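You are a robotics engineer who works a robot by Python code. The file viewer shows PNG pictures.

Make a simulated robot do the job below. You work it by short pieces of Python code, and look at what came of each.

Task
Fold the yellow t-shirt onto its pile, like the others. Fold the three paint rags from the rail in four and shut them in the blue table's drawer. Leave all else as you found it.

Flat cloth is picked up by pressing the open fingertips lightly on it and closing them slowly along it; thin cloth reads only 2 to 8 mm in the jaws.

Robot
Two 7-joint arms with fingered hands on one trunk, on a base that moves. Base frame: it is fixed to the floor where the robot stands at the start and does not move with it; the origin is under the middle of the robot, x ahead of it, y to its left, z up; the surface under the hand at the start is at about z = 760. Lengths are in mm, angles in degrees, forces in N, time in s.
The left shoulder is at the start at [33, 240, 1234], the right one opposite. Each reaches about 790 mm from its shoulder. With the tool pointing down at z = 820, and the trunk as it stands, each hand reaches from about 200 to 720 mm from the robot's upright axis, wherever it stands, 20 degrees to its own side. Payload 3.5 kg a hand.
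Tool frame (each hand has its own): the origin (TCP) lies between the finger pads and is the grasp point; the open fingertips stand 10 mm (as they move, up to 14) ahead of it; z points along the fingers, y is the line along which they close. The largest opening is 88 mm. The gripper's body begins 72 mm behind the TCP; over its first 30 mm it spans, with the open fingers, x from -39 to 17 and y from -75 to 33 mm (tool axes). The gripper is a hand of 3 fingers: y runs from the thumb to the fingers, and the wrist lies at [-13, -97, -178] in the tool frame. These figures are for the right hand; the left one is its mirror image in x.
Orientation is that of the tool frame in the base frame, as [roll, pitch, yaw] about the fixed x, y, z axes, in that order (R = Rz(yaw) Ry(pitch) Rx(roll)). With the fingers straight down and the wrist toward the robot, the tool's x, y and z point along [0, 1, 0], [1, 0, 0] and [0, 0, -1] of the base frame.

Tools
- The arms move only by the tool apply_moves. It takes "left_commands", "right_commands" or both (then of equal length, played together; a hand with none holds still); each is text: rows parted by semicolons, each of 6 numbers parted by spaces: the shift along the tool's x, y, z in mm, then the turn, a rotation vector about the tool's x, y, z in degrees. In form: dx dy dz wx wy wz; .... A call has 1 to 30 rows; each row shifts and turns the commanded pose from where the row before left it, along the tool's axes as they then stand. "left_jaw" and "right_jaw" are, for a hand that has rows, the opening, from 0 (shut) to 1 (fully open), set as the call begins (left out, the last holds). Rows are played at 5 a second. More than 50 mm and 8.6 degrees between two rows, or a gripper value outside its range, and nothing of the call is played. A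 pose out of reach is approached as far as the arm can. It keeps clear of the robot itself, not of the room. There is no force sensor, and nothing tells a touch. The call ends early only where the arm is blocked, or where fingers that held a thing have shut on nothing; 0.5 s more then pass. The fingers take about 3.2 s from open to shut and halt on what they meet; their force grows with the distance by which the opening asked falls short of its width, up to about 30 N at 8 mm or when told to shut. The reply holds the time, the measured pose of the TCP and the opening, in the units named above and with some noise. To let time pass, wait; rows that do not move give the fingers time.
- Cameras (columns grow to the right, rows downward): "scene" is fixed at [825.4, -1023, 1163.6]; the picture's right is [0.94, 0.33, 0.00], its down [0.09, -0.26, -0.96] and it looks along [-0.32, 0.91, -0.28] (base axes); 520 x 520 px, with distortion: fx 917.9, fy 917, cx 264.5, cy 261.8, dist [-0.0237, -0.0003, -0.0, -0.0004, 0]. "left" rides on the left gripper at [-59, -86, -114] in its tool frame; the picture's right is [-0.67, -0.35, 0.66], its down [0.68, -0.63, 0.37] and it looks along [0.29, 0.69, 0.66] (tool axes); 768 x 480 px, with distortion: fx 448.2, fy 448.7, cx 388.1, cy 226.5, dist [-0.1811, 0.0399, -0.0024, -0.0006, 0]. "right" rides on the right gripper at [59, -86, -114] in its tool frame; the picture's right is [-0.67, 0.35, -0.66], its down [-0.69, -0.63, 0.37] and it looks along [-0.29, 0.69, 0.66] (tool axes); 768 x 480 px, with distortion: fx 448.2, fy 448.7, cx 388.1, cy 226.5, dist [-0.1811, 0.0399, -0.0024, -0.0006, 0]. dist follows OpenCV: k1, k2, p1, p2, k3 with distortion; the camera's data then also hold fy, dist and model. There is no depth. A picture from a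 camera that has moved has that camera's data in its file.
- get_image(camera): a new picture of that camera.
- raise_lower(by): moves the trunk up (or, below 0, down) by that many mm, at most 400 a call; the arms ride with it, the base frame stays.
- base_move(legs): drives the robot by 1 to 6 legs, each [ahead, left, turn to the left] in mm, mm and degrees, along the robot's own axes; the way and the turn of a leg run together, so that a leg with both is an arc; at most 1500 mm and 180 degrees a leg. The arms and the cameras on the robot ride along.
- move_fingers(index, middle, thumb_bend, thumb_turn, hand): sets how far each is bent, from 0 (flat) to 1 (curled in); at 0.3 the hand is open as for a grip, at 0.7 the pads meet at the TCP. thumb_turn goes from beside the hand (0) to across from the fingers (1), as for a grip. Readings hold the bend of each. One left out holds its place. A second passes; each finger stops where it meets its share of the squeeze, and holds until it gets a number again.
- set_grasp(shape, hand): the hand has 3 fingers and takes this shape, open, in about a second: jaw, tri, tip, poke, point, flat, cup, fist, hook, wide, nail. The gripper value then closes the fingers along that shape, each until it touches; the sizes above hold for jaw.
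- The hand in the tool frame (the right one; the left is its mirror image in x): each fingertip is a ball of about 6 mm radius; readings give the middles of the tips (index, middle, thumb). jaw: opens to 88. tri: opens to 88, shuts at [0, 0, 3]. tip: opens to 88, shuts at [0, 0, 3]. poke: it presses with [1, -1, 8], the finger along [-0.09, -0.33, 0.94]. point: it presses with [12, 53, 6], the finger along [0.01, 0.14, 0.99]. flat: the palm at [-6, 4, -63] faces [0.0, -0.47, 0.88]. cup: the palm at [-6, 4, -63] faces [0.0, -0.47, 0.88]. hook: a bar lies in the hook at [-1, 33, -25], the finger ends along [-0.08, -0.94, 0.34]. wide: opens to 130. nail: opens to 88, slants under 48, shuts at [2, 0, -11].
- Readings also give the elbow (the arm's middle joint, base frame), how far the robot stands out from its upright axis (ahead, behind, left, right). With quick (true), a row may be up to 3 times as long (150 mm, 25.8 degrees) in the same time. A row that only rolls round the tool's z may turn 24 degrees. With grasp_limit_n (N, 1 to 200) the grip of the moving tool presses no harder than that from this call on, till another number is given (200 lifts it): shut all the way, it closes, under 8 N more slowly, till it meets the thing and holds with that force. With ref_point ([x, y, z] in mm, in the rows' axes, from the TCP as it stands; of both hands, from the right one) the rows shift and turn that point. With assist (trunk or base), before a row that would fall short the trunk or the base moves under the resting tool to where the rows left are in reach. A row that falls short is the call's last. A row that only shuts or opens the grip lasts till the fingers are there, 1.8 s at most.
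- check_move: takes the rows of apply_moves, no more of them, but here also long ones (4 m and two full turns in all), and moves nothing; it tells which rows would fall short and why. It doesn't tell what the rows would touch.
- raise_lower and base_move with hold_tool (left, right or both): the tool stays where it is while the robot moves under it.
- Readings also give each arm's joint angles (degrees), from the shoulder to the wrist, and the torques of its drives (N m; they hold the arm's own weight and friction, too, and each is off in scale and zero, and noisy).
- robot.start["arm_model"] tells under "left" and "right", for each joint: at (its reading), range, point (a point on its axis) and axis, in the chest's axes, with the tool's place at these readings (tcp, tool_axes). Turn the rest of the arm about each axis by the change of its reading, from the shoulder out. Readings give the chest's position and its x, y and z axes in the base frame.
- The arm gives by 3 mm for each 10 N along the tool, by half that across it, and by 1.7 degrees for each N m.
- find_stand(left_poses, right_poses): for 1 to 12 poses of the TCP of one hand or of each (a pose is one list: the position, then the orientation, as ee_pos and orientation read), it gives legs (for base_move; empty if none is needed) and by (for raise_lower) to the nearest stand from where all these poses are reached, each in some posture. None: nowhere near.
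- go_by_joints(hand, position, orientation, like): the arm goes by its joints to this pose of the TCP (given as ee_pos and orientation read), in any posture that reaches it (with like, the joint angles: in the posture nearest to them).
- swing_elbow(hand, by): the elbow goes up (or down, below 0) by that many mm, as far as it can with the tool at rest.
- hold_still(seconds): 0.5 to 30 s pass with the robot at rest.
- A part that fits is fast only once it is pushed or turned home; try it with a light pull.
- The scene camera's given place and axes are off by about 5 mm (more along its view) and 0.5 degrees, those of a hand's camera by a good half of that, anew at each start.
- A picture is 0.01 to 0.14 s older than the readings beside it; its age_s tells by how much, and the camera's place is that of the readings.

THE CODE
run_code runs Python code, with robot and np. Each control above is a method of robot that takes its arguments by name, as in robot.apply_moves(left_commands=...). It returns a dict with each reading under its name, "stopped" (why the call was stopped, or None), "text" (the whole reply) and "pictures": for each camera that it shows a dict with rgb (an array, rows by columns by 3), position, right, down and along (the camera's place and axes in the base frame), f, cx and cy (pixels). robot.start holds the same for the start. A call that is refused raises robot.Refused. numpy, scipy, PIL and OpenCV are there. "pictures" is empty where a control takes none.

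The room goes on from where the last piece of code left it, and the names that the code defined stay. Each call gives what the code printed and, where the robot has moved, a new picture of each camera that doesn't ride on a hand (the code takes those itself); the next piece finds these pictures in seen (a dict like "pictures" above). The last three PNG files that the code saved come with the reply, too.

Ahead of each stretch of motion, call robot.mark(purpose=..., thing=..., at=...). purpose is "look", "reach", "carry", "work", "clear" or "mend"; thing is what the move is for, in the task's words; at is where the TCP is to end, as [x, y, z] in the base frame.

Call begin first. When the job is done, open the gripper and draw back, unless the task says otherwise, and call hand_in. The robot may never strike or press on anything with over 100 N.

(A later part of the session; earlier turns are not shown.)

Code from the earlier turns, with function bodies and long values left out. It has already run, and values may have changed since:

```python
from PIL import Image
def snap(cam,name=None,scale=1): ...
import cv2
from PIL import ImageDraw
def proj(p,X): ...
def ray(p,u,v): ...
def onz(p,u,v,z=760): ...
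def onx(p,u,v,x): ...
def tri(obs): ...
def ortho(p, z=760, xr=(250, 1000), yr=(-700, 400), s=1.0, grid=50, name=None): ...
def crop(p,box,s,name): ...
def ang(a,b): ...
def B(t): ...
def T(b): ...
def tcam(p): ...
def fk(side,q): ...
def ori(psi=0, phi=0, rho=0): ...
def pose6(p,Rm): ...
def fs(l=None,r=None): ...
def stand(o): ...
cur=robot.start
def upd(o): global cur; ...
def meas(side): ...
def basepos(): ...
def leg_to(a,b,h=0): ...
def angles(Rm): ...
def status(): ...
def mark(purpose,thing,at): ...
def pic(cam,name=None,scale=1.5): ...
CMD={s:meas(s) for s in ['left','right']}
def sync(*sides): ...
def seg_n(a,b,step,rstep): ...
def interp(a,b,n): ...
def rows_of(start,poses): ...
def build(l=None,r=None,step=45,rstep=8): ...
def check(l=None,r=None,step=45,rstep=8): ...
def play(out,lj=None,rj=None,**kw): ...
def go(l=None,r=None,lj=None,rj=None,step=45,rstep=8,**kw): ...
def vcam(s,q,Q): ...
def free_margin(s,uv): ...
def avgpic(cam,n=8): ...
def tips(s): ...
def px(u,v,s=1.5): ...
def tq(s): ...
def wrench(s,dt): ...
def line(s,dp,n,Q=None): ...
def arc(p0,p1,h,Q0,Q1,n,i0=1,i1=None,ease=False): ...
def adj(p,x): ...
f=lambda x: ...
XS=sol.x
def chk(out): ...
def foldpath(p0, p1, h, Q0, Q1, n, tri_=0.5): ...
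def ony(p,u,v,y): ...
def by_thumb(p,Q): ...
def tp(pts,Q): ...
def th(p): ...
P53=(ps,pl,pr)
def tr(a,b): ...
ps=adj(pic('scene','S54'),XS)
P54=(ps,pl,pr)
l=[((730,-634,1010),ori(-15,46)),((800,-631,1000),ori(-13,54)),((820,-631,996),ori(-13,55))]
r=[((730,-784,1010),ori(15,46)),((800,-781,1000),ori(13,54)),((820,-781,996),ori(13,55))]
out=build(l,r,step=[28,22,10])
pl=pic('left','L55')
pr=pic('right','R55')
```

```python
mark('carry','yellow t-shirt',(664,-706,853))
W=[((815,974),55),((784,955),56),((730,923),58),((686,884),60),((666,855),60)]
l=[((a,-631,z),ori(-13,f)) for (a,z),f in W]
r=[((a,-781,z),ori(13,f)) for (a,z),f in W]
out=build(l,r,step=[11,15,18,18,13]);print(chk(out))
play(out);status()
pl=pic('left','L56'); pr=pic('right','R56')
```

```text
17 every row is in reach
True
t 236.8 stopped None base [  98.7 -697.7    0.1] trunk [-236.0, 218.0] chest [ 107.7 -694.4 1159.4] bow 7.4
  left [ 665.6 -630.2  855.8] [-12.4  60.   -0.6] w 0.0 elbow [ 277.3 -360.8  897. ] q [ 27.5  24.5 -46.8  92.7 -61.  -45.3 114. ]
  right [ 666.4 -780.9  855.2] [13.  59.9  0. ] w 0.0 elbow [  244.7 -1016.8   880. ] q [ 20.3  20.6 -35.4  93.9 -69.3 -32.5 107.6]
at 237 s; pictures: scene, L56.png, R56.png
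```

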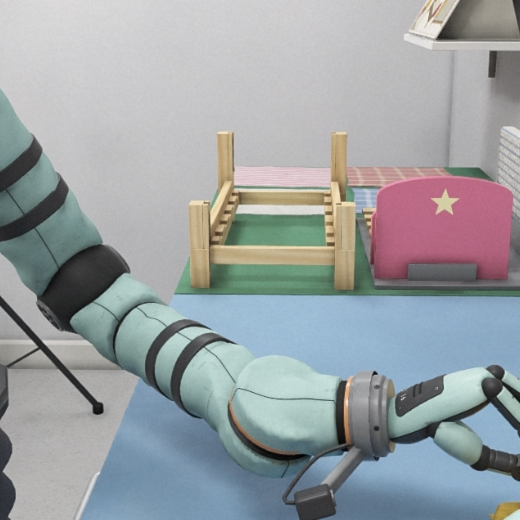

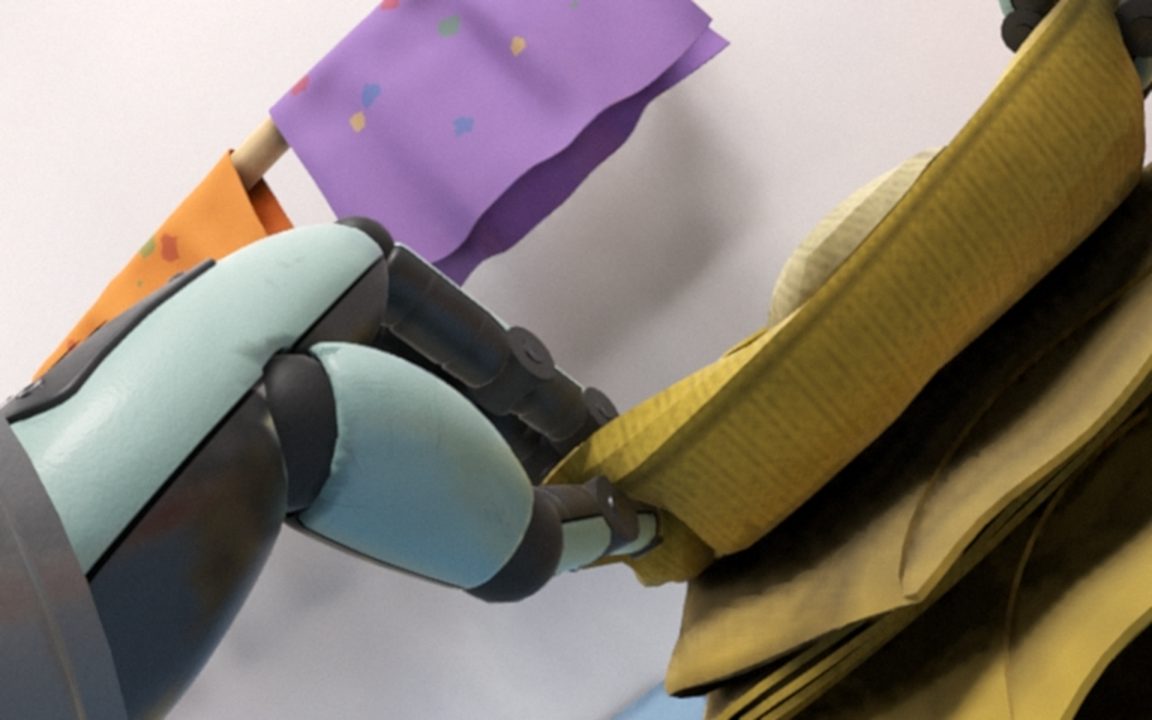

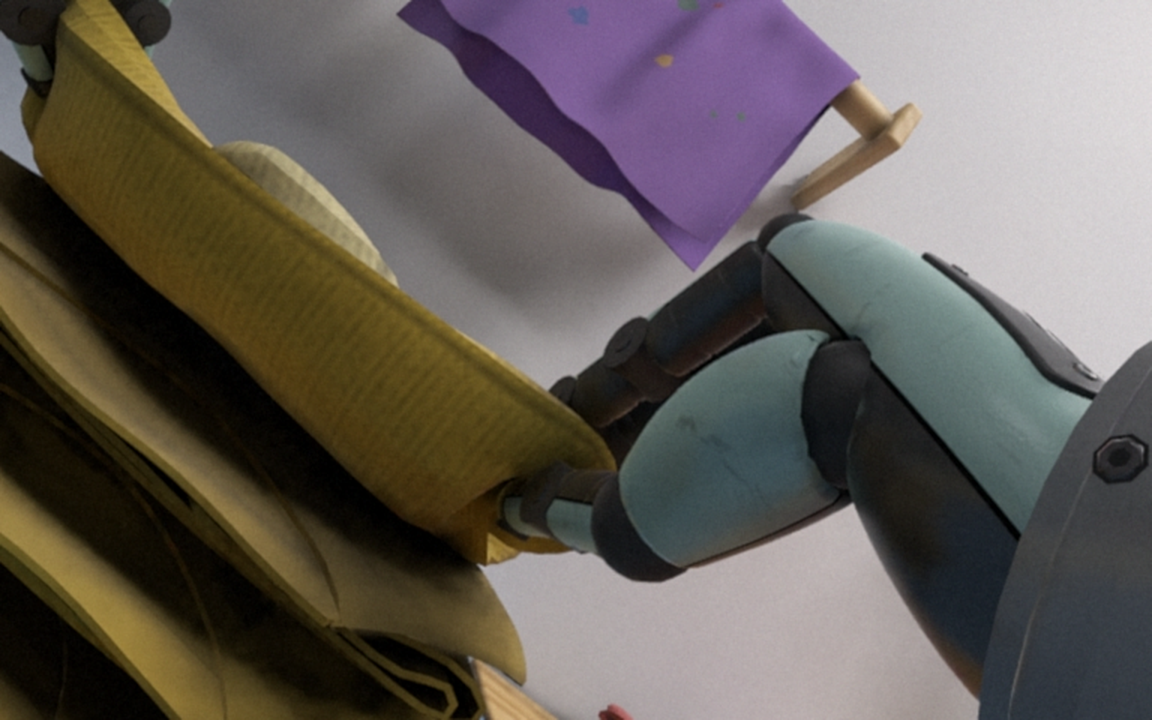

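```python
P56=(pl,pr)
print(pl['position'],pr['position'])
for z in (812,818):
    print(z,'L corner',onz(pl,*px(668,690),z),'collar',onz(pl,*px(915,598),z),'R corner',onz(pr,*px(522,680),z),'collar',onz(pr,*px(335,625),z))
print(tips('left'),tips('right'))
for nm,p in (('V56l',pl),('V56r',pr)):
    pass
# rays of the underside silhouette
for p,pts in ((pl,[(720,555),(800,500),(930,380),(1050,260),(1140,175),(640,582)]),(pr,[(487,563),(420,528),(300,420),(200,320),(40,175)])):
    for q in pts: print(q,[onx(p,*px(*q),a).round(0) for a in (660,680,700)])
```

```text
[ 514.1 -654.8  838.2] [ 516.2 -755.3  839.7]
812 L corner [ 643.6 -613.9  812. ] collar [ 595.4 -658.2  812. ] R corner [ 681.7 -811.   812. ] collar [ 617.7 -762.8  812. ]
818 L corner [ 614.  -623.3  818. ] collar [ 576.8 -657.5  818. ] R corner [ 645.8 -798.9  818. ] collar [ 595.7 -761.2  818. ]
[[ 669.4 -637.8  857.1]
 [ 674.9 -621.7  856.7]
 [ 661.4 -629.   843.7]] [[ 670.  -774.2  856.1]
 [ 675.  -788.3  855.7]
 [ 662.8 -781.4  843.2]]
(720, 555) [array([ 660., -636.,  824.]), array([ 680., -634.,  822.]), array([ 700., -631.,  820.])]
(800, 500) [array([ 660., -656.,  822.]), array([ 680., -657.,  820.]), array([ 700., -657.,  818.])]
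(930, 380) [array([ 660., -693.,  823.]), array([ 680., -699.,  820.]), array([ 700., -704.,  818.])]
(1050, 260) [array([ 660., -731.,  823.]), array([ 680., -742.,  821.]), array([ 700., -752.,  819.])]
(1140, 175) [array([ 660., -761.,  822.]), array([ 680., -776.,  819.]), array([ 700., -791.,  817.])]
(640, 582) [array([ 660., -619.,  830.]), array([ 680., -614.,  829.]), array([ 700., -609.,  828.])]
(487, 563) [array([ 660., -782.,  830.]), array([ 680., -785.,  829.]), array([ 700., -789.,  828.])]
(420, 528) [array([ 660., -766.,  827.]), array([ 680., -768.,  825.]), array([ 700., -769.,  823.])]
(300, 420) [array([ 660., -733.,  827.]), array([ 680., -730.,  825.]), array([ 700., -727.,  824.])]
(200, 320) [array([ 660., -703.,  828.]), array([ 680., -696.,  827.]), array([ 700., -689.,  825.])]
(40, 175) [array([ 660., -653.,  826.]), array([ 680., -639.,  824.]), array([ 700., -625.,  822.])]
at 237 s; pictures: none, as the robot has not moved
```

```python
mark('carry','yellow t-shirt',(657,-706,852))
go([((657,-631,852),ori(-13,61))],[((657,-781,852),ori(13,61))],step=6)
mark('clear','yellow t-shirt',(585,-706,985))
L=line('left',(0,0,0),2)+[((657-d,-631,852+0.0*d),ori(-13,61)) for d in (3,10,22,38,55)]
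R_=line('right',(0,0,0),2)+[((657-d,-781,852+0.0*d),ori(13,61)) for d in (3,10,22,38,55)]
out={'left':[(np.array(p,float),Q) for p,Q in L],'right':[(np.array(p,float),Q) for p,Q in R_]}
c0=dict(CMD); CMD['left']=out['left'][-1];CMD['right']=out['right'][-1]
o2=build([((575,-622,885),ori(-14,50)),((585,-608,985),ori(-16,12))],[((575,-790,885),ori(14,50)),((585,-804,985),ori(16,12))],step=30)
CMD.update(c0)
out={s:out[s]+o2[s] for s in out}
print(chk(out))
play(out,0.35,0.35);status()
pl=pic('left','L57'); pr=pic('right','R57')
```

```text
14 every row is in reach
True
t 243.0 stopped None base [  98.7 -697.7    0.1] trunk [-236.0, 218.0] chest [ 108.  -694.5 1159.6] bow 7.4
  left [ 585.2 -607.1  985.6] [-15.8  12.   -0.4] w 32.0 elbow [ 359.6 -365.5  953. ] q [  43.9   25.8  -25.   126.    61.6 -120.7   77. ]
  right [ 586.  -803.5  984.5] [16.1 12.   0. ] w 32.0 elbow [  349.4 -1033.7   947. ] q [  41.1   27.2  -21.1  127.3   62.6 -119.8   73. ]
at 243 s; pictures: scene, L57.png, R57.png
```

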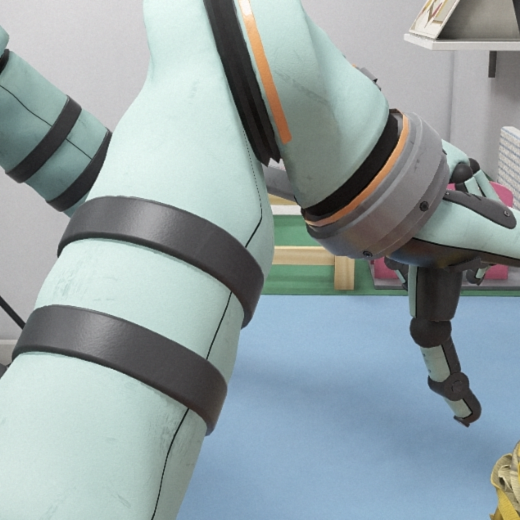

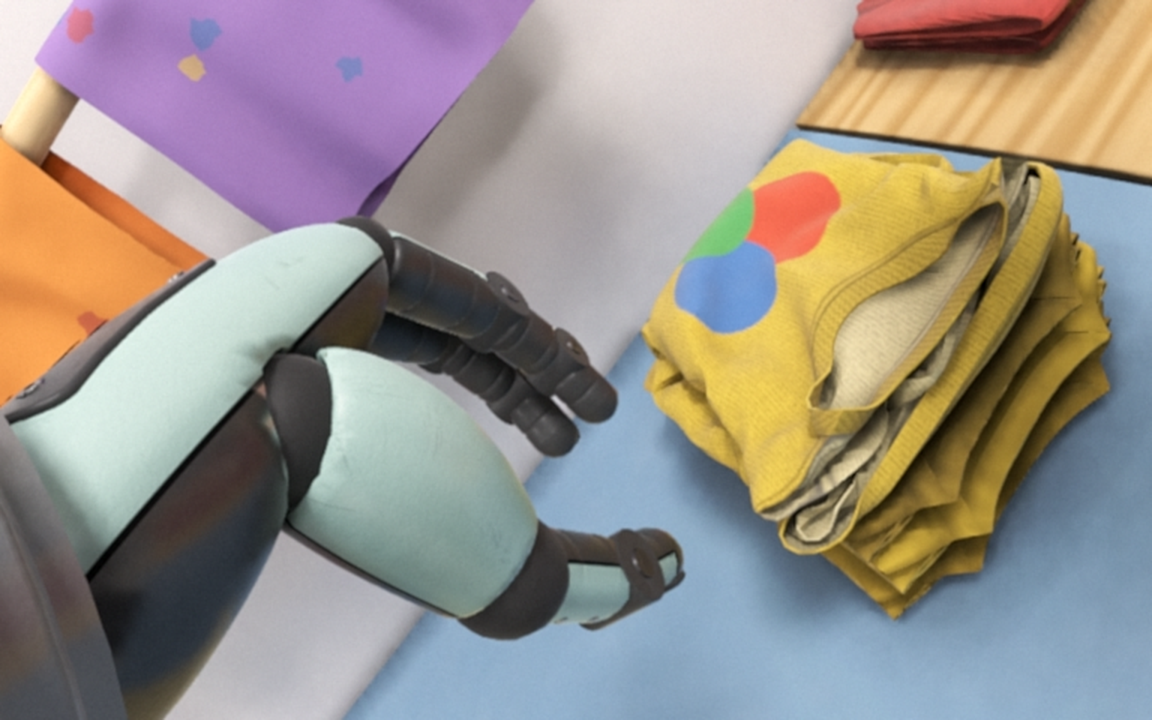

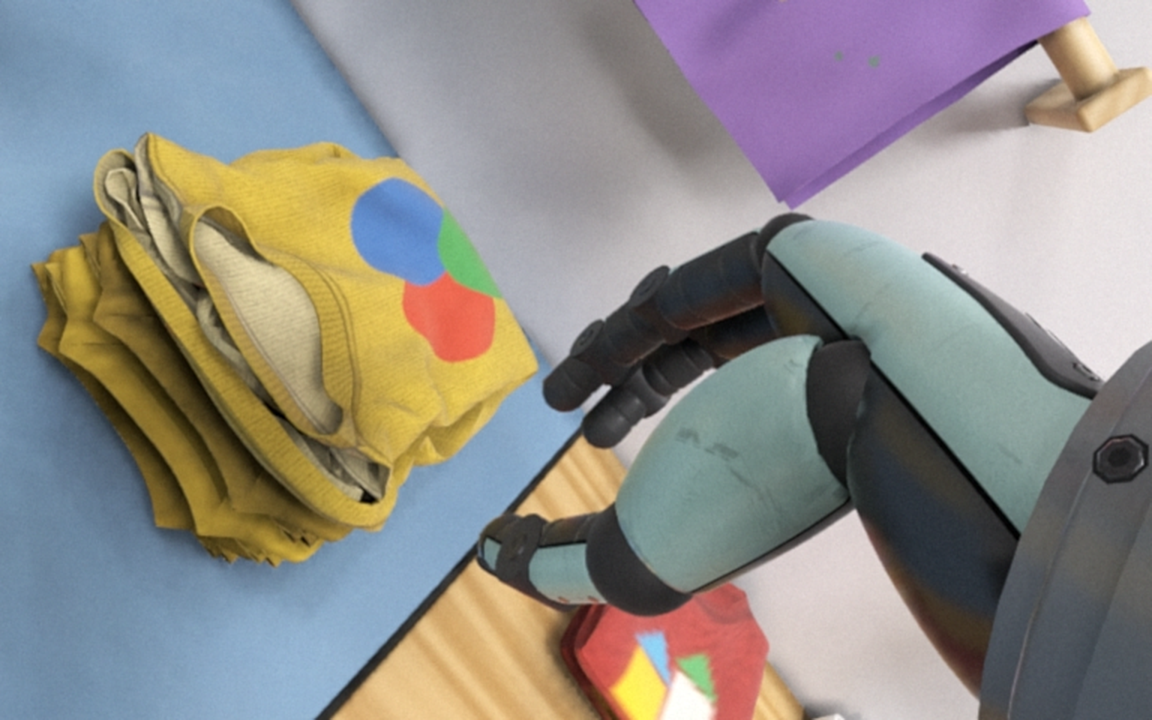

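```python
P57=(pl,pr)
print('far right',tr((797,139),(538,370)))
print('far left',tr((643,328),(402,158)))
print('shoulder L',tr((757,510),(149,133)),'shoulder R',tr((998,157),(390,468)))
print('hem L',tr((800,552),(100,160)),'hem R',tr((1050,167),(375,528)))
print('collar L',tr((812,432),(222,206)),'collar R',tr((1003,205),(342,445)))
print('print centre',tr((748,242),(446,272)))
I1=ortho(pl,z=850,xr=(540,900),yr=(-860,-560),s=2.0);I2=ortho(pr,z=850,xr=(540,900),yr=(-860,-560),s=2.0)
I=Image.new('RGB',(1200,720));I.paste(I1,(0,0));I.paste(I2,(600,0));I.save('O57.png')
# rail
p4l,p4r=P54[1],P54[2];p6l,p6r=P56
print('purple TR top',tri([(p4r,*px(863,176)),(p6r,*px(860,79)),(pr,*px(1090,14))]))
print('purple front BR',tri([(p4l,*px(743,164)),(p6l,*px(711,18)),(P53[2],*px(886,682))]))
print('purple back BR',tri([(p6l,*px(731,42)),(p6r,*px(693,270))]),tri([(p6l,*px(731,42)),(p6r,*px(693,270)),(pr,*px(790,208))]))
print('purple back BL',tri([(p6l,*px(461,284)),(p6r,*px(397,14)),(p4r,*px(364,106))]))
print('purple front BL',tri([(p6l,*px(432,263)),(p4r,*px(352,77)),(P53[1],*px(756,135))]))
print('purple TL',tri([(p6l,*px(270,110)),(pl,*px(36,58))]))
```

```text
far right (array([ 809.3, -795.4,  841.1]), [1.4805862241125398, 1.480586224112726])
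far left (array([ 806.8, -641.5,  852.9]), [1.7512671317524673, 1.7512671317527306])
shoulder L (array([ 652.7, -606.1,  854.4]), [1.7609009373275917, 1.7609009373274216]) shoulder R (array([ 647.8, -785.6,  865.2]), [2.074621545354719, 2.0746215453546855])
hem L (array([ 636.5, -602.8,  835.4]), [2.158732518424097, 2.158732518424165]) hem R (array([ 641.5, -802.4,  840.5]), [2.86214634425438, 2.862146344254225])
collar L (array([ 665.2, -647.1,  848.1]), [5.95814187474263, 5.958141874742402]) collar R (array([ 637.5, -766.8,  860.3]), [3.3553075094299563, 3.3553075094300864])
print centre (array([ 780.1, -717.4,  848.3]), [2.589457996667053, 2.589457996666976])
purple TR top (array([ 846.6, -807.3, 1191.7]), [0.7215059864137607, 0.6977257357626203, 0.07323450342072373])
purple front BR (array([ 835.4, -796.1, 1014.7]), [1.4202318037536075, 0.31581836630656046, 1.3861388595941768])
purple back BR (array([ 855.7, -802.2, 1007.5]), [1.152472776987809, 1.152472776987811]) (array([ 864.1, -804.3, 1011.9]), [2.0692966393867804, 1.2459605637325328, 0.8723994684438243])
purple back BL (array([ 855.5, -587. , 1008.3]), [10.0388582512702, 6.773244631742902, 7.339639008134163])
purple front BL (array([ 843.6, -578.5, 1019.8]), [15.430580782076163, 8.343192032427583, 9.812789813278664])
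purple TL (array([ 846.2, -571.8, 1194.2]), [1.0721219103410486, 1.0721219103412014])
at 243 s; pictures: O57.png
```

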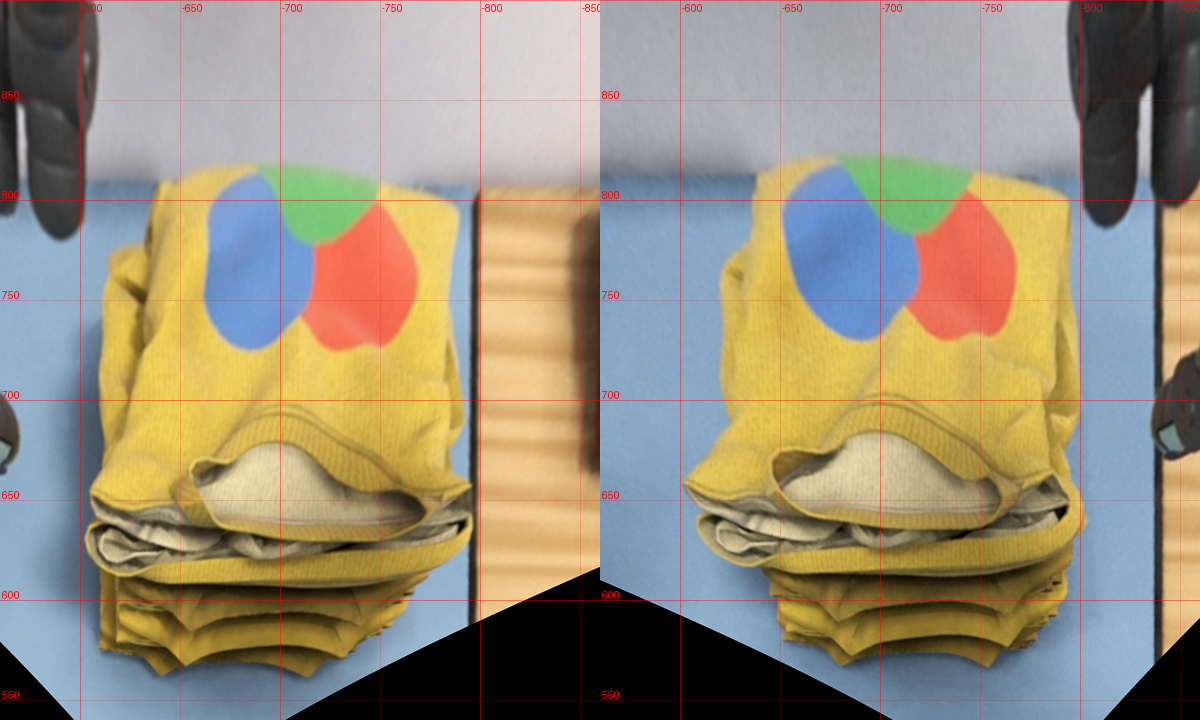

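```python
crop(P56[1],(520,20,640,150),6,'c1');crop(P56[0],(130,50,220,150),6,'c2');crop(P57[1],(660,0,768,100),6,'c3')
```

```text
at 243 s; pictures: c1.png, c2.png, c3.png
```

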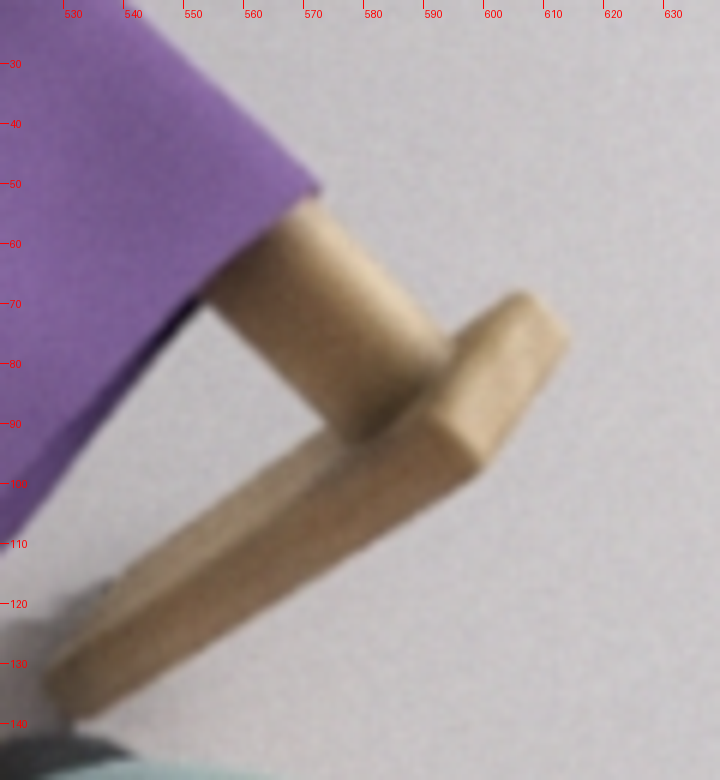

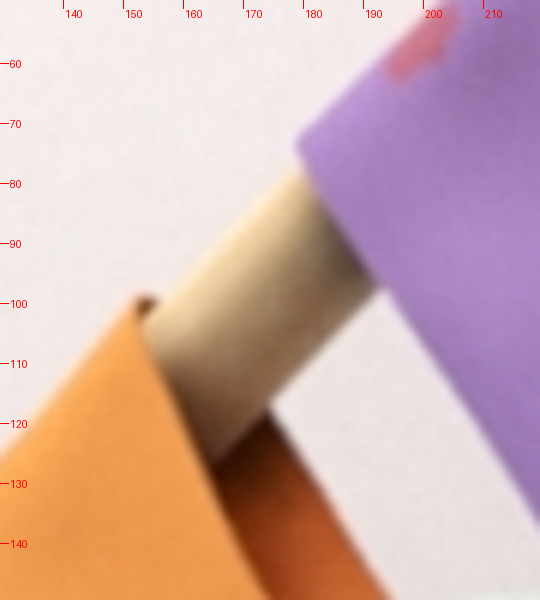

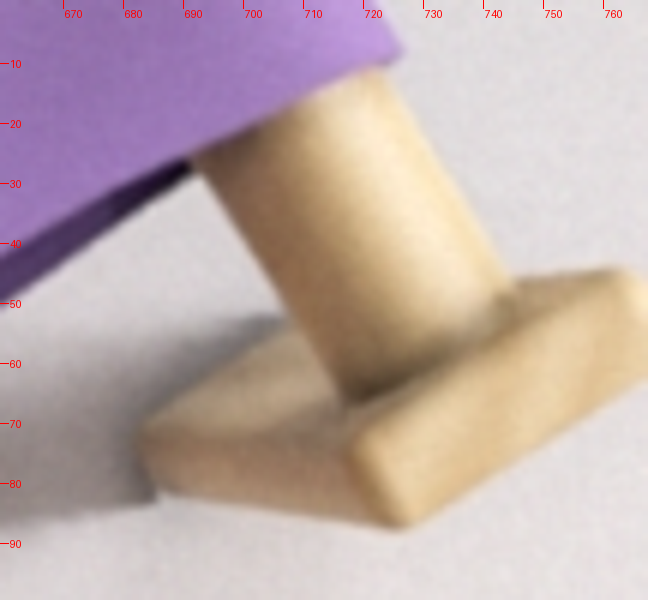

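```python
from scipy.optimize import least_squares
obs=[(P56[1],583,65.5,1),(P56[1],564,80.5,-1),(P56[0],168,89.5,1),(P56[0],183,107.5,-1),(P57[1],734,30,1),(P57[1],704,46,-1),
     (P57[0],*px(18,100),1),(P57[0],*px(61,131),-1),(P54[2],*px(880,197),1),(P54[2],*px(838,217),-1)]
def res(x):
    r=[]
    for p,u,v,sg in obs:
        d=ray(p,u,v);d2=np.array([d[0],d[2]]);d2/=np.linalg.norm(d2);n=np.array([-d2[1],d2[0]])
        r.append(n@(p['position'][[0,2]]-x[:2])-sg*x[2])
    return r
s_=least_squares(res,[850,1183,12]);print(s_.x,np.round(s_.fun,1))
print(cur['text'][:3000])
```

```text
[ 853.1 1179.9   11.7] [-0.9 -0.7  0.4  1.1 -1.6 -1.4  1.3  0.8  0.9  0.2]
time_s: 243.0
left_ee_pos: [739.3, -405.6, 985.6]
left_orientation: [168.0, 0.4, 91.4]
left_grip_width: 32.0
left_shape: jaw
left_bend: [0.56, 0.56, 0.56, 1.0]
left_fingertips: [[-5.6, 20.4, 3.4], [8.6, 22.0, 2.6], [0.0, -22.5, 1.7]]
left_joint angles: [43.9, 25.8, -25.0, 126.0, 61.6, -120.7, 77.0]
left_joint torques: [8.73, 2.4, 4.92, 4.12, -0.32, 0.17, 0.02]
left_elbow: [452.0, -242.0, 953.0]
right_ee_pos: [798.4, -592.9, 984.5]
right_orientation: [168.0, 0.0, 123.4]
right_grip_width: 32.0
right_shape: jaw
right_bend: [0.56, 0.56, 0.55, 1.0]
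right_fingertips: [[4.4, 22.4, 3.2], [-8.0, 21.9, 3.5], [-0.3, -21.9, 1.6]]
right_joint angles: [41.1, 27.2, -21.1, 127.3, 62.6, -119.8, 73.0]
right_joint torques: [8.46, 2.46, 3.04, 2.01, -0.4, 0.22, -0.09]
right_elbow: [641.0, -883.0, 947.0]
left joints allow a turn about the tool's z of: [300.0, -60.0]
right joints allow a turn about the tool's z of: [60.0, -300.0]
trunk travel left (down, up): [-236.0, 218.0]
robot x, y, heading: [301.7, -636.8, 17.4]
stands out: [540.0, 240.0, 400.0, 410.0]
chest position: [309.6, -631.0, 1159.6]
chest axes: [[0.946, 0.2972, -0.1296], [-0.2997, 0.954, 0.0001], [0.1237, 0.0388, 0.9916]]
at 243 s; pictures: none, as the robot has not moved
```

```python
RAIL=np.array([853.,0,1180.])
def railpose(b,psi,phi,rho=0,d=0):
    Q=ori(psi,phi,rho);return (RAIL+np.array([0,b,0])-Q[:,2]*(3+d),Q)
for phi in (10,15,20,25,30):
  for psi,rho in ((8,0),(8,15)):
    l=[railpose(-594,-psi,phi,-rho,d) for d in (0,60)];r=[railpose(-785,psi,phi,rho,d) for d in (0,60)]
    o=fs(l,r);print(phi,psi,rho,o.get('legs'),o.get('by'), (l[0][0]+l[0][1]@np.array([13,-97,-178])).round())
```

```text
10 8 0 None None [ 729. -563. 1341.]
10 8 15 None None [ 737. -518. 1332.]
15 8 0 None None [ 716. -562. 1330.]
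15 8 15 None None [ 725. -516. 1321.]
20 8 0 None None [ 703. -560. 1317.]
20 8 15 None None [ 713. -514. 1308.]
25 8 0 None None [ 692. -558. 1303.]
25 8 15 None None [ 702. -513. 1294.]
30 8 0 [] 0.0 [ 682. -557. 1288.]
30 8 15 [] 0.0 [ 693. -512. 1280.]
at 243 s; pictures: scene
```

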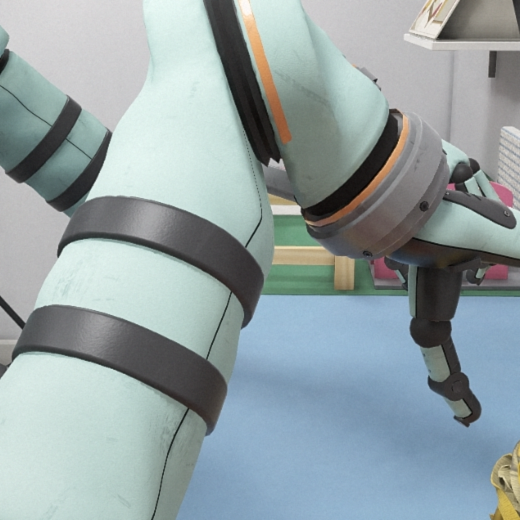

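```python
mark('reach','purple paint rag',(598,-698,1060))
upd(robot.raise_lower(by=75));upd(robot.base_move(legs=[leg_to(114,-690,0)]));sync();status()
for phi in (18,22,26):
    l=[((760,-596,1230),ori(-10,phi+8)),railpose(-594,-10,phi,0,45),railpose(-594,-10,phi,0,0)]
    r=[((760,-785,1230),ori(10,phi+8)),railpose(-785,10,phi,0,45),railpose(-785,10,phi,0,0)]
    print(phi,end=' ');chk(build(l,r,step=40))
```

```text
t 247.3 stopped stopped in leg 1: the robot was blocked; the commanded pose is now the measured one base [  98.5 -697.9    0.1] trunk [-311.0, 143.0] chest [  88.  -694.  1235.9] bow 3.4
  left [ 587.5 -606.9 1059.6] [-15.8  12.1  -0.3] w 32.0 elbow [ 345.9 -359.1 1043. ] q [  42.3   26.9  -27.3  120.9   59.2 -113.6   73.8]
  right [ 587.9 -803.5 1058. ] [16.  11.9 -0.1] w 32.0 elbow [  340.7 -1058.2  1054. ] q [  41.5   32.8  -27.   122.3   61.5 -110.    73.2]
18 11 every row is in reach
22 11 every row is in reach
26 11 every row is in reach
at 247 s; pictures: scene
```

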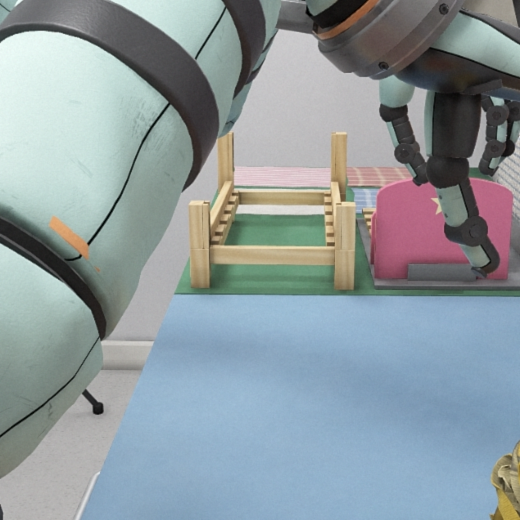

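```python
ps2=adj(pic('scene'),XS)
a=cv2.cvtColor(ps2['rgb'],cv2.COLOR_RGB2GRAY).astype(np.float32);b=cv2.cvtColor(P54[0]['rgb'],cv2.COLOR_RGB2GRAY).astype(np.float32)
print('table far-left edge rows',[int(np.argmax(np.abs(np.diff(x[285:305,280:340].mean(1))))) for x in (a,b)])
for phi in (6,10,14,18):
  for psi,rho in ((10,0),(10,12)):
    l=[((760,-596,1230),ori(-psi,phi+8,-rho)),railpose(-594,-psi,phi,-rho,45),railpose(-594,-psi,phi,-rho,0)]
    r=[((760,-785,1230),ori(psi,phi+8,rho)),railpose(-785,psi,phi,rho,45),railpose(-785,psi,phi,rho,0)]
    print(phi,rho,end=' ');chk(build(l,r,step=40))
```

```text
table far-left edge rows [9, 9]
6 0 12 left hand would fall short: row 10 (row 10: the arm is stretched; short by 20.0 mm and 2.0 degrees; no clear posture reaches the last pose from here; it does with the base 100.0 mm ahead and 0.0 to the left; it does with the tool turned by [4.0, -30.0, 0.0] degrees about the base axes; with assist the robot looks for a place from which the rows are in reach) | right hand would fall short: row 10 (row 10: the arm is stretched; short by 21.0 mm and 2.0 degrees; no clear posture reaches the last pose from here; it does with the base 100.0 mm ahead and 0.0 to the left; it does with the tool turned by [14.0, -27.0, 0.0] degrees about the base axes; with assist the robot looks for a place from which the rows are in reach)
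6 12 12 left hand would fall short: row 10 (row 10: the arm is stretched; short by 22.0 mm and 2.0 degrees; no clear posture reaches the last pose from here; it does with the base 100.0 mm ahead and 0.0 to the left; it does with the tool turned by [3.0, -29.0, 6.0] degrees about the base axes; with assist the robot looks for a place from which the rows are in reach) | right hand would fall short: row 10 (row 10: the arm is stretched; short by 22.0 mm and 2.0 degrees; no clear posture reaches the last pose from here; it does with the base 100.0 mm ahead and 0.0 to the left; it does with the tool turned by [14.0, -26.0, -6.0] degrees about the base axes; with assist the robot looks for a place from which the rows are in reach)
10 0 12 left hand would fall short: row 10 (row 10: the arm is stretched; short by 7.0 mm and 1.0 degrees; no clear posture reaches the last pose from here; it does with the base 100.0 mm ahead and 0.0 to the left; it does with the tool turned by [4.0, -30.0, 0.0] degrees about the base axes; with assist the robot looks for a place from which the rows are in reach) | right hand would fall short: row 10 (row 10: the arm is stretched; short by 8.0 mm and 1.0 degrees; no clear posture reaches the last pose from here; it does with the base 100.0 mm ahead and 0.0 to the left; it does with the tool turned by [14.0, -27.0, 0.0] degrees about the base axes; with assist the robot looks for a place from which the rows are in reach)
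10 12 12 left hand would fall short: row 10 (row 10: the arm is stretched; short by 9.0 mm and 1.0 degrees; no clear posture reaches the last pose from here; it does with the base 100.0 mm ahead and 0.0 to the left; it does with the tool turned by [23.0, -18.0, 8.0] degrees about the base axes; with assist the robot looks for a place from which the rows are in reach) | right hand would fall short: row 10 (row 10: the arm is stretched; short by 9.0 mm and 1.0 degrees; no clear posture reaches the last pose from here; it does with the base 100.0 mm ahead and 0.0 to the left; it does with the tool turned by [14.0, -26.0, -6.0] degrees about the base axes; with assist the robot looks for a place from which the rows are in reach)
14 0 12 every row is in reach
14 12 12 every row is in reach
18 0 11 every row is in reach
18 12 12 every row is in reach
at 247 s; pictures: scene
```

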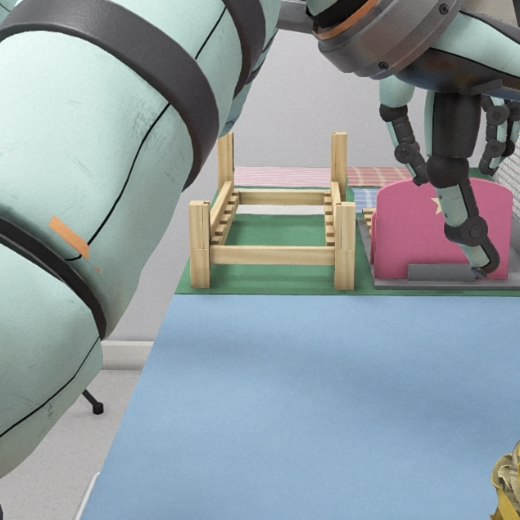

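```python
mark('reach','purple paint rag',(837,-690,1225))
l=[((690,-600,1180),ori(-13,20)),((785,-596,1235),ori(-10,22)),railpose(-595,-10,20,0,45)]
r=[((690,-794,1180),ori(13,20)),((785,-786,1235),ori(10,22)),railpose(-784,10,20,0,45)]
out=build(l,r,step=[42,36,20]);print(chk(out))
play(out,0.6,0.6);status()
pl=pic('left','L58'); pr=pic('right','R58');P58=(pl,pr)
```

```text
11 every row is in reach
True
t 250.7 stopped None base [  98.9 -698.     0.1] trunk [-311.0, 143.0] chest [  88.5 -694.7 1235.9] bow 3.4
  left [ 835.1 -592.4 1226.7] [-10.1  20.1   0.1] w 51.5 elbow [ 445.7 -448.8 1238. ] q [ 85.   21.3 -22.1  49.2  51.8 -76.9  39.2]
  right [ 835.7 -788.3 1225.7] [10.  20.1  0.1] w 51.2 elbow [ 447.2 -938.4 1242. ] q [ 85.9  21.5 -24.7  48.5  52.8 -75.8  40.6]
at 251 s; pictures: scene, L58.png, R58.png
```

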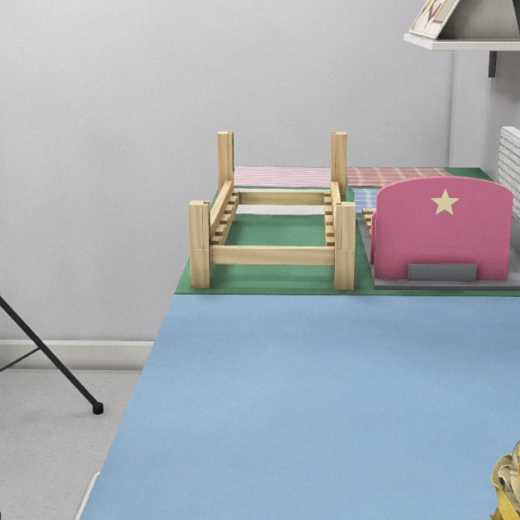

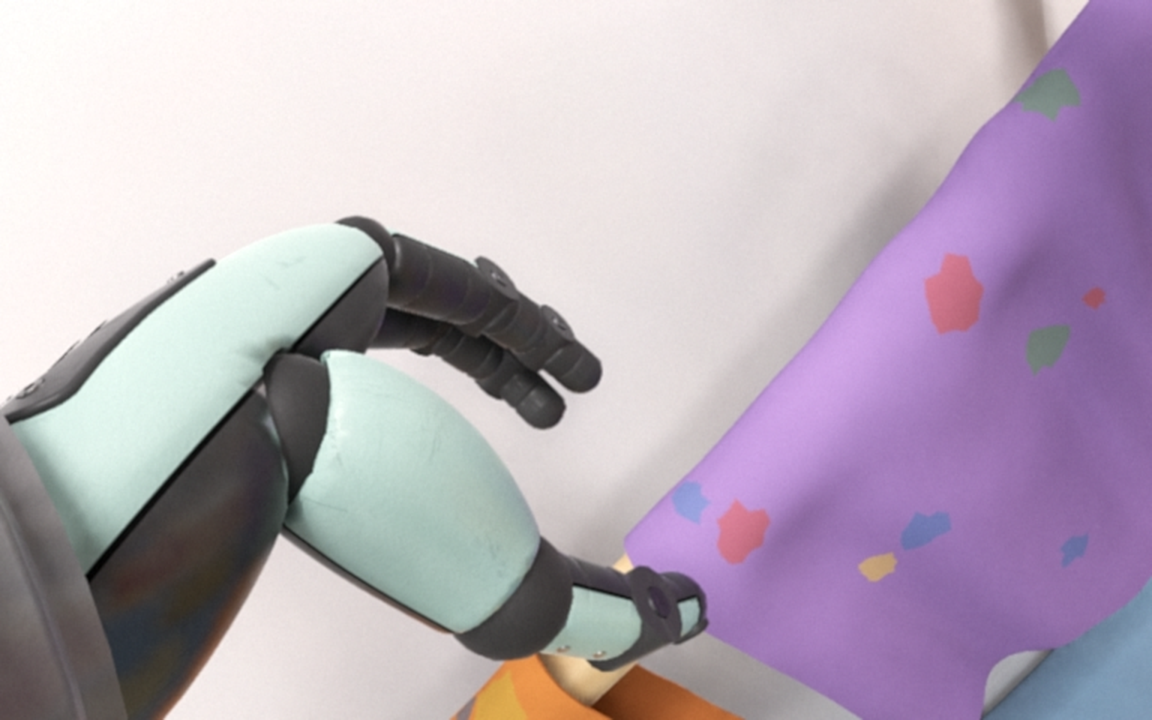

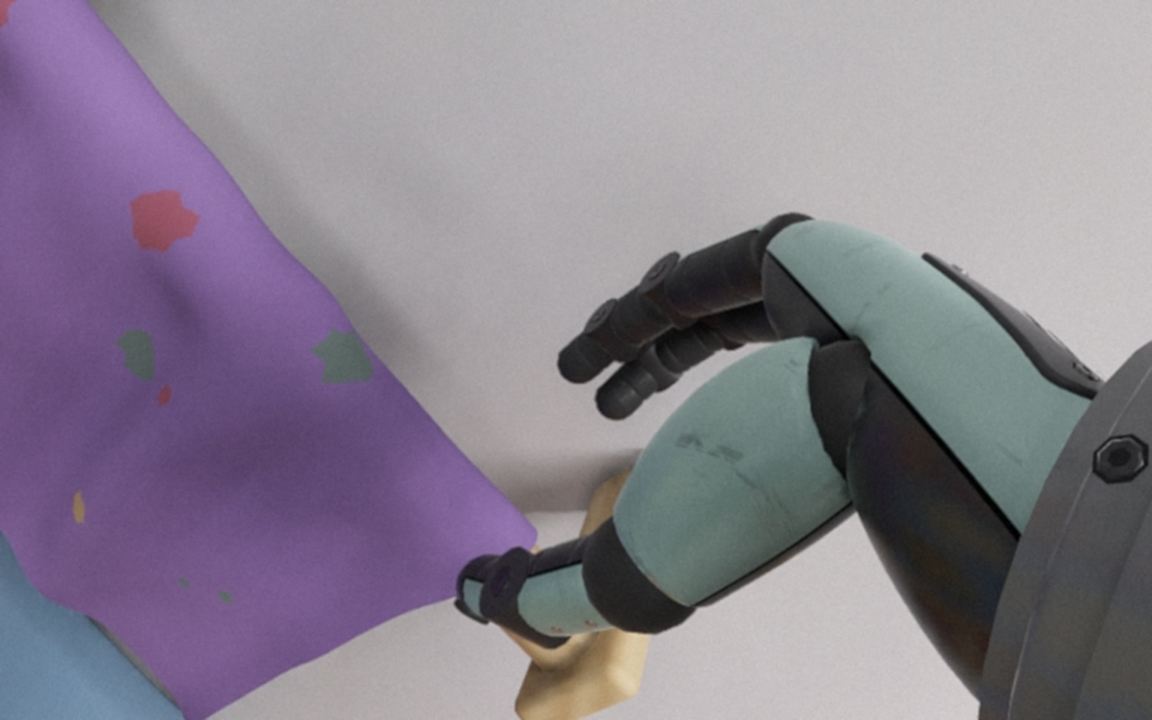

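```python
print('red',tr((953,293),(162,219)),'green top',tr((1050,92),(343,356)),'green',tr((1047,346),(137,353)))
for a in (853,858):
    print(a,'TL',onx(pl,*px(626,540),a),'TR',onx(pr,*px(537,535),a),[onx(pl,*px(*q),a).round(1) for q in ((700,465),(800,350),(915,215))],[onx(pr,*px(*q),a).round(1) for q in ((450,440),(265,225),(150,85))])
# overlay of the rail model
def over(p,name,extra=[]):
    im=Image.fromarray(p['rgb']).resize((1152,720),Image.LANCZOS);D=ImageDraw.Draw(im)
    for P_,c in extra:
        uv=(proj(p,np.array(P_,float))+.5)*1.5-.5
        if len(uv)==1: u,v=uv[0];D.ellipse([u-4,v-4,u+4,v+4],outline=c)
        else: D.line([tuple(x) for x in uv],fill=c,width=1)
    im.save(name+'.png')
t=np.linspace(0,2*np.pi,40)
circ=lambda b,r=12:np.stack([853+r*np.cos(t),np.full_like(t,b),1180+r*np.sin(t)],1)
over(pl,'L58o',[(circ(b),'red') for b in (-540,-555,-572,-595)]);over(pr,'R58o',[(circ(b),'red') for b in (-784,-807,-820,-835)])
```

```text
red (array([ 840.5, -678.5, 1179.9]), [2.269565293362278, 2.26956529336215]) green top (array([ 845.1, -736.6, 1192.6]), [2.3698502096946608, 2.369850209694786]) green (array([ 843.7, -692.8, 1134.1]), [2.8788667051799197, 2.8788667051799433])
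853 TL [ 853.  -571.3 1194.3] TR [ 853.  -806.5 1197.2] [array([ 853. , -600.8, 1193. ]), array([ 853. , -641.6, 1193.5]), array([ 853. , -688.9, 1193.2])] [array([ 853. , -771.2, 1197.3]), array([ 853. , -697.3, 1197.8]), array([ 853. , -647.2, 1197.4])]
858 TL [ 858.  -569.3 1190.5] TR [ 858.  -808.4 1193.4] [array([ 858. , -599.8, 1189.2]), array([ 858. , -642.1, 1189.7]), array([ 858. , -691. , 1189.4])] [array([ 858. , -771.8, 1193.6]), array([ 858. , -695.4, 1194.1]), array([ 858. , -643.6, 1193.7])]
at 251 s; pictures: L58o.png, R58o.png
```

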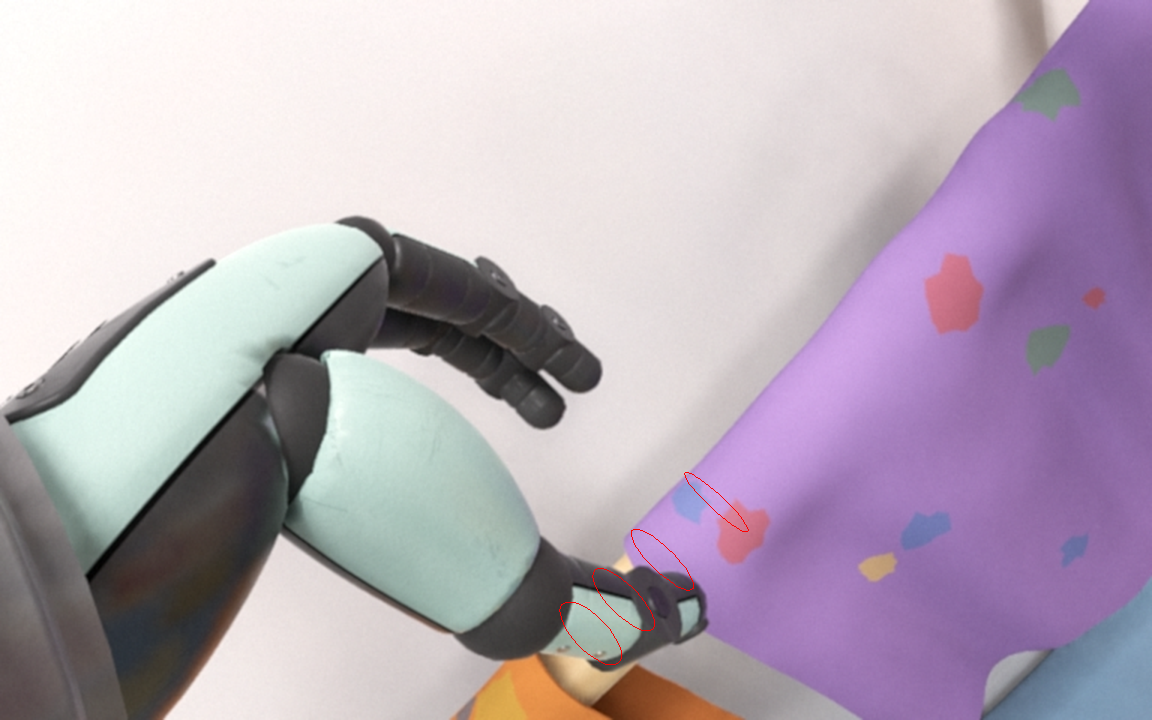

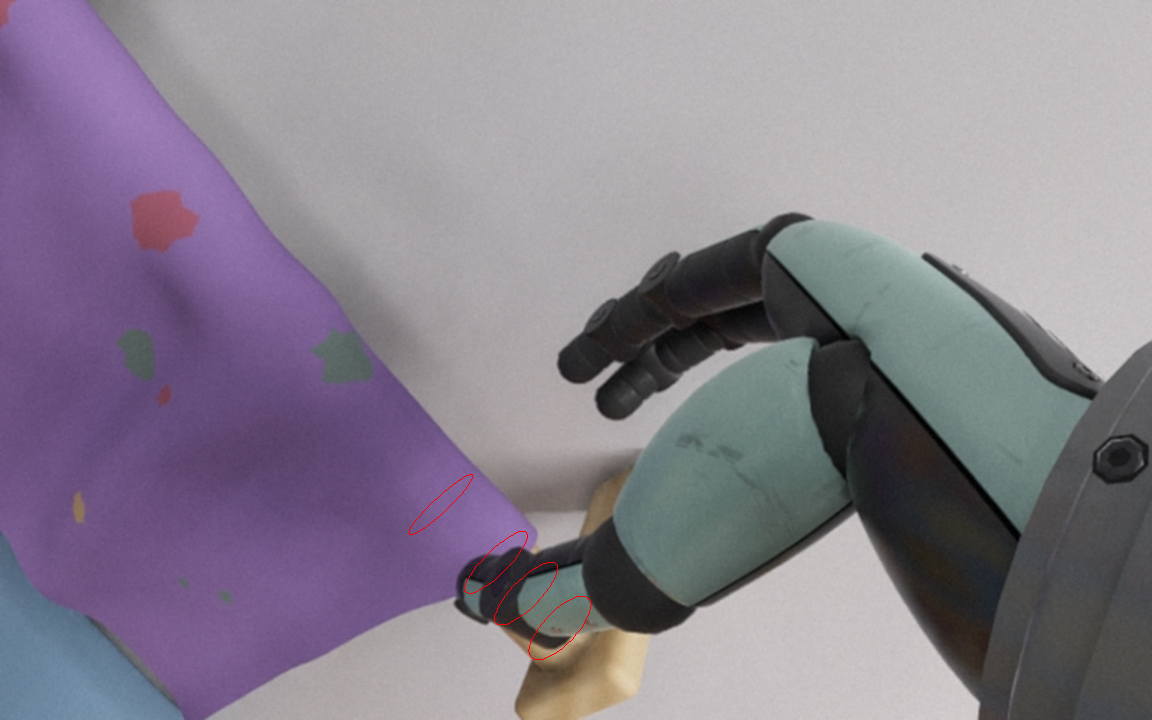

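```python
RAIL=np.array([852.5,0,1179.])
mark('reach','purple paint rag',(851,-690,1183))
l=[railpose(-595,-10,20,0,12),railpose(-595,-10,20,0,1)];r=[railpose(-784,10,20,0,12),railpose(-784,10,20,0,1.5)]
out=build(l,r,step=[18,11]);play(out,0.48,0.48)
out={s:[CMD[s]]*3 for s in ('left','right')}
play(out,0,0,grasp_limit_n=10);status()
print(tips('left'),tips('right'))
pl=pic('left','L59'); pr=pic('right','R59')
```

```text
t 255.0 stopped None base [  98.9 -698.     0.1] trunk [-311.0, 143.0] chest [  88.7 -694.7 1236. ] bow 3.5
  left [ 849.8 -595.2 1185.7] [-10.1  20.2   0. ] w 17.8 elbow [ 445.5 -456.1 1225. ] q [ 83.4  19.4 -23.7  44.1  48.6 -68.7  36. ]
  right [ 849.5 -785.3 1186.3] [10.  20.2  0.2] w 18.8 elbow [ 446.4 -930.9 1229. ] q [ 84.2  19.5 -26.1  43.7  49.7 -68.2  37.7]
[[ 867.3 -603.5 1188. ]
 [ 867.4 -588.4 1187.7]
 [ 832.3 -591.8 1176.9]] [[ 865.  -777.4 1188.1]
 [ 866.5 -791.6 1187.7]
 [ 833.  -787.4 1178.4]]
at 258 s; pictures: scene, L59.png, R59.png
```

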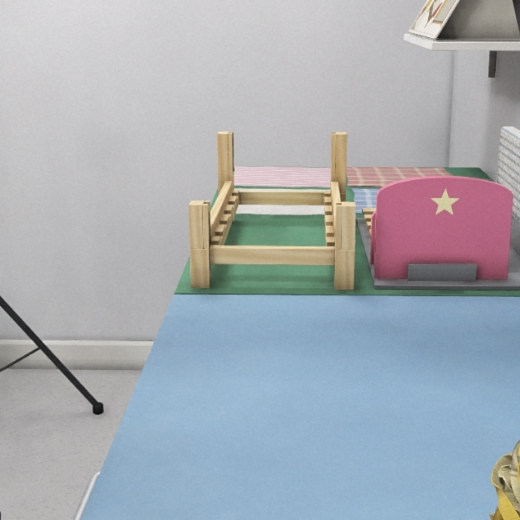

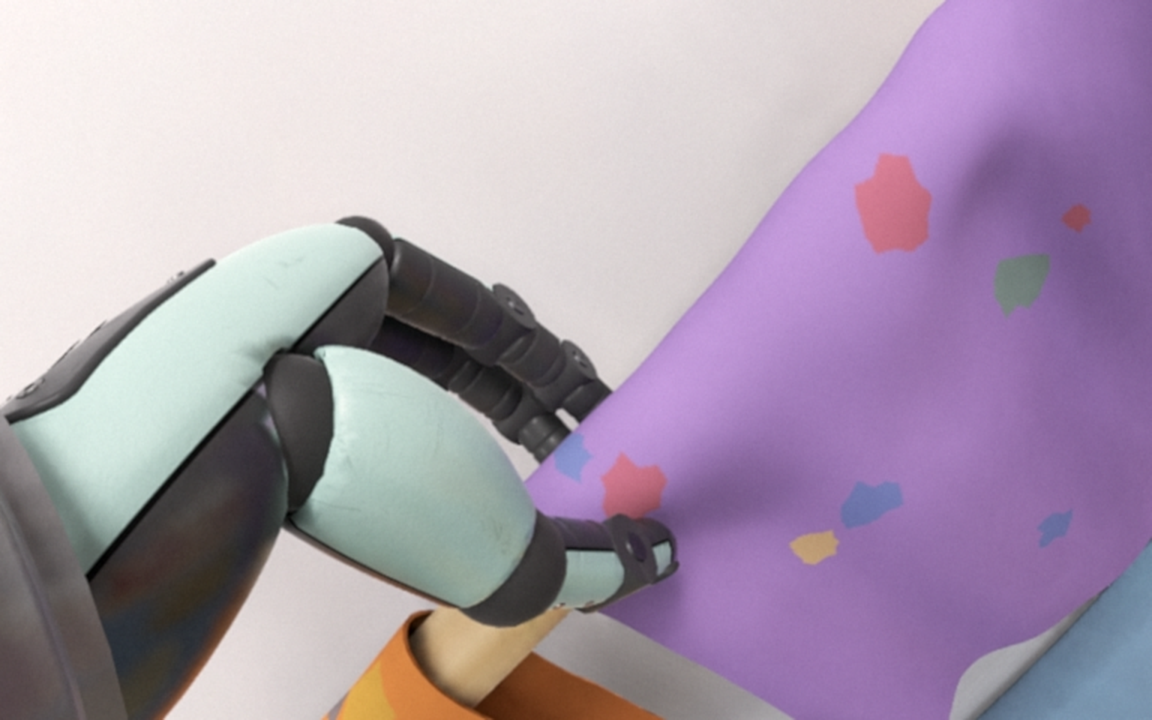

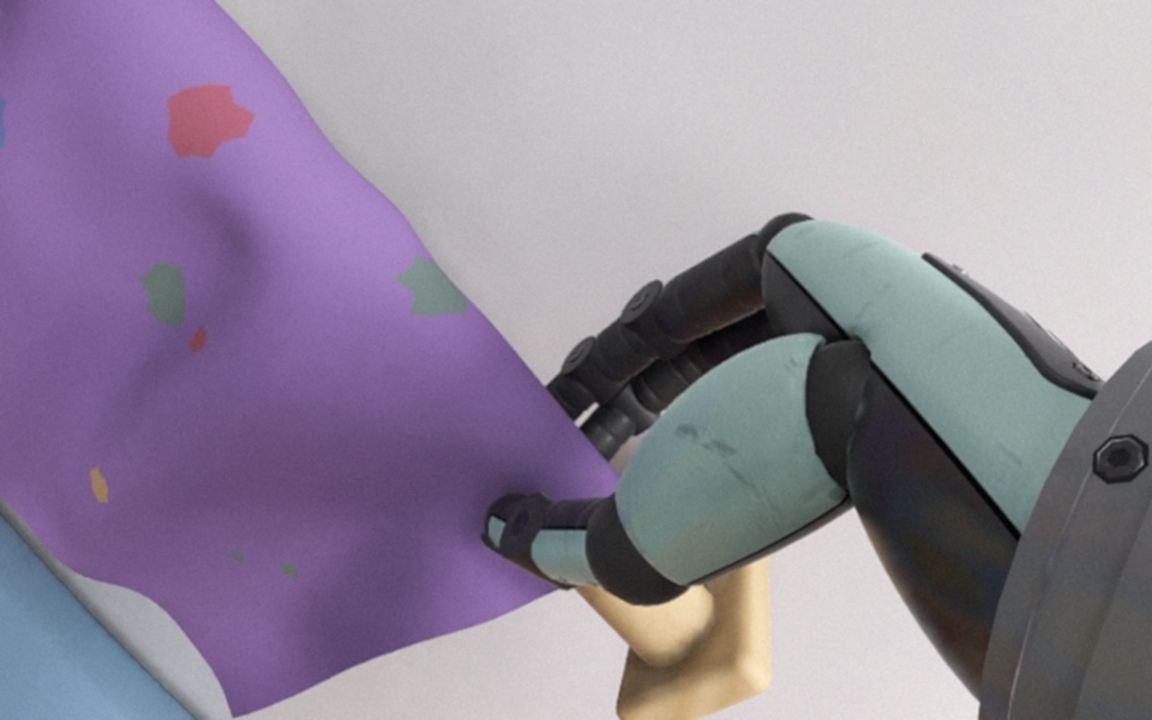

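```python
mark('reach','purple paint rag',(843,-690,1205))
ds=[3.5,6,8,9.5,11,12.3,13.6,14.9,16.2,17.5,19,21,24]
out={'left':[railpose(-595,-10,20,0,d) for d in ds],'right':[railpose(-784,10,20,0,d) for d in ds]}
play(out,0,0);status()
print(tips('left'),tips('right'))
pl=pic('left','L60'); pr=pic('right','R60')
```

```text
t 261.5 stopped None base [  98.9 -698.     0.1] trunk [-311.0, 143.0] chest [  88.4 -694.7 1235.9] bow 3.4
  left [ 841.1 -593.3 1207.1] [-10.1  20.1   0.1] w 4.6 elbow [ 445.8 -452.  1230. ] q [ 83.8  20.4 -22.5  47.6  50.1 -73.6  37.8]
  right [ 841.5 -786.4 1206.3] [10.  20.1  0.1] w 4.0 elbow [ 446.1 -935.  1234. ] q [ 84.7  20.5 -25.   46.8  51.  -72.6  39.4]
[[ 847.2 -599.2 1205.8]
 [ 851.1 -585.1 1206.8]
 [ 835.1 -592.4 1203.8]] [[ 846.8 -780.5 1205.3]
 [ 848.6 -794.4 1205.5]
 [ 835.3 -786.2 1201.7]]
at 263 s; pictures: scene, L60.png, R60.png
```

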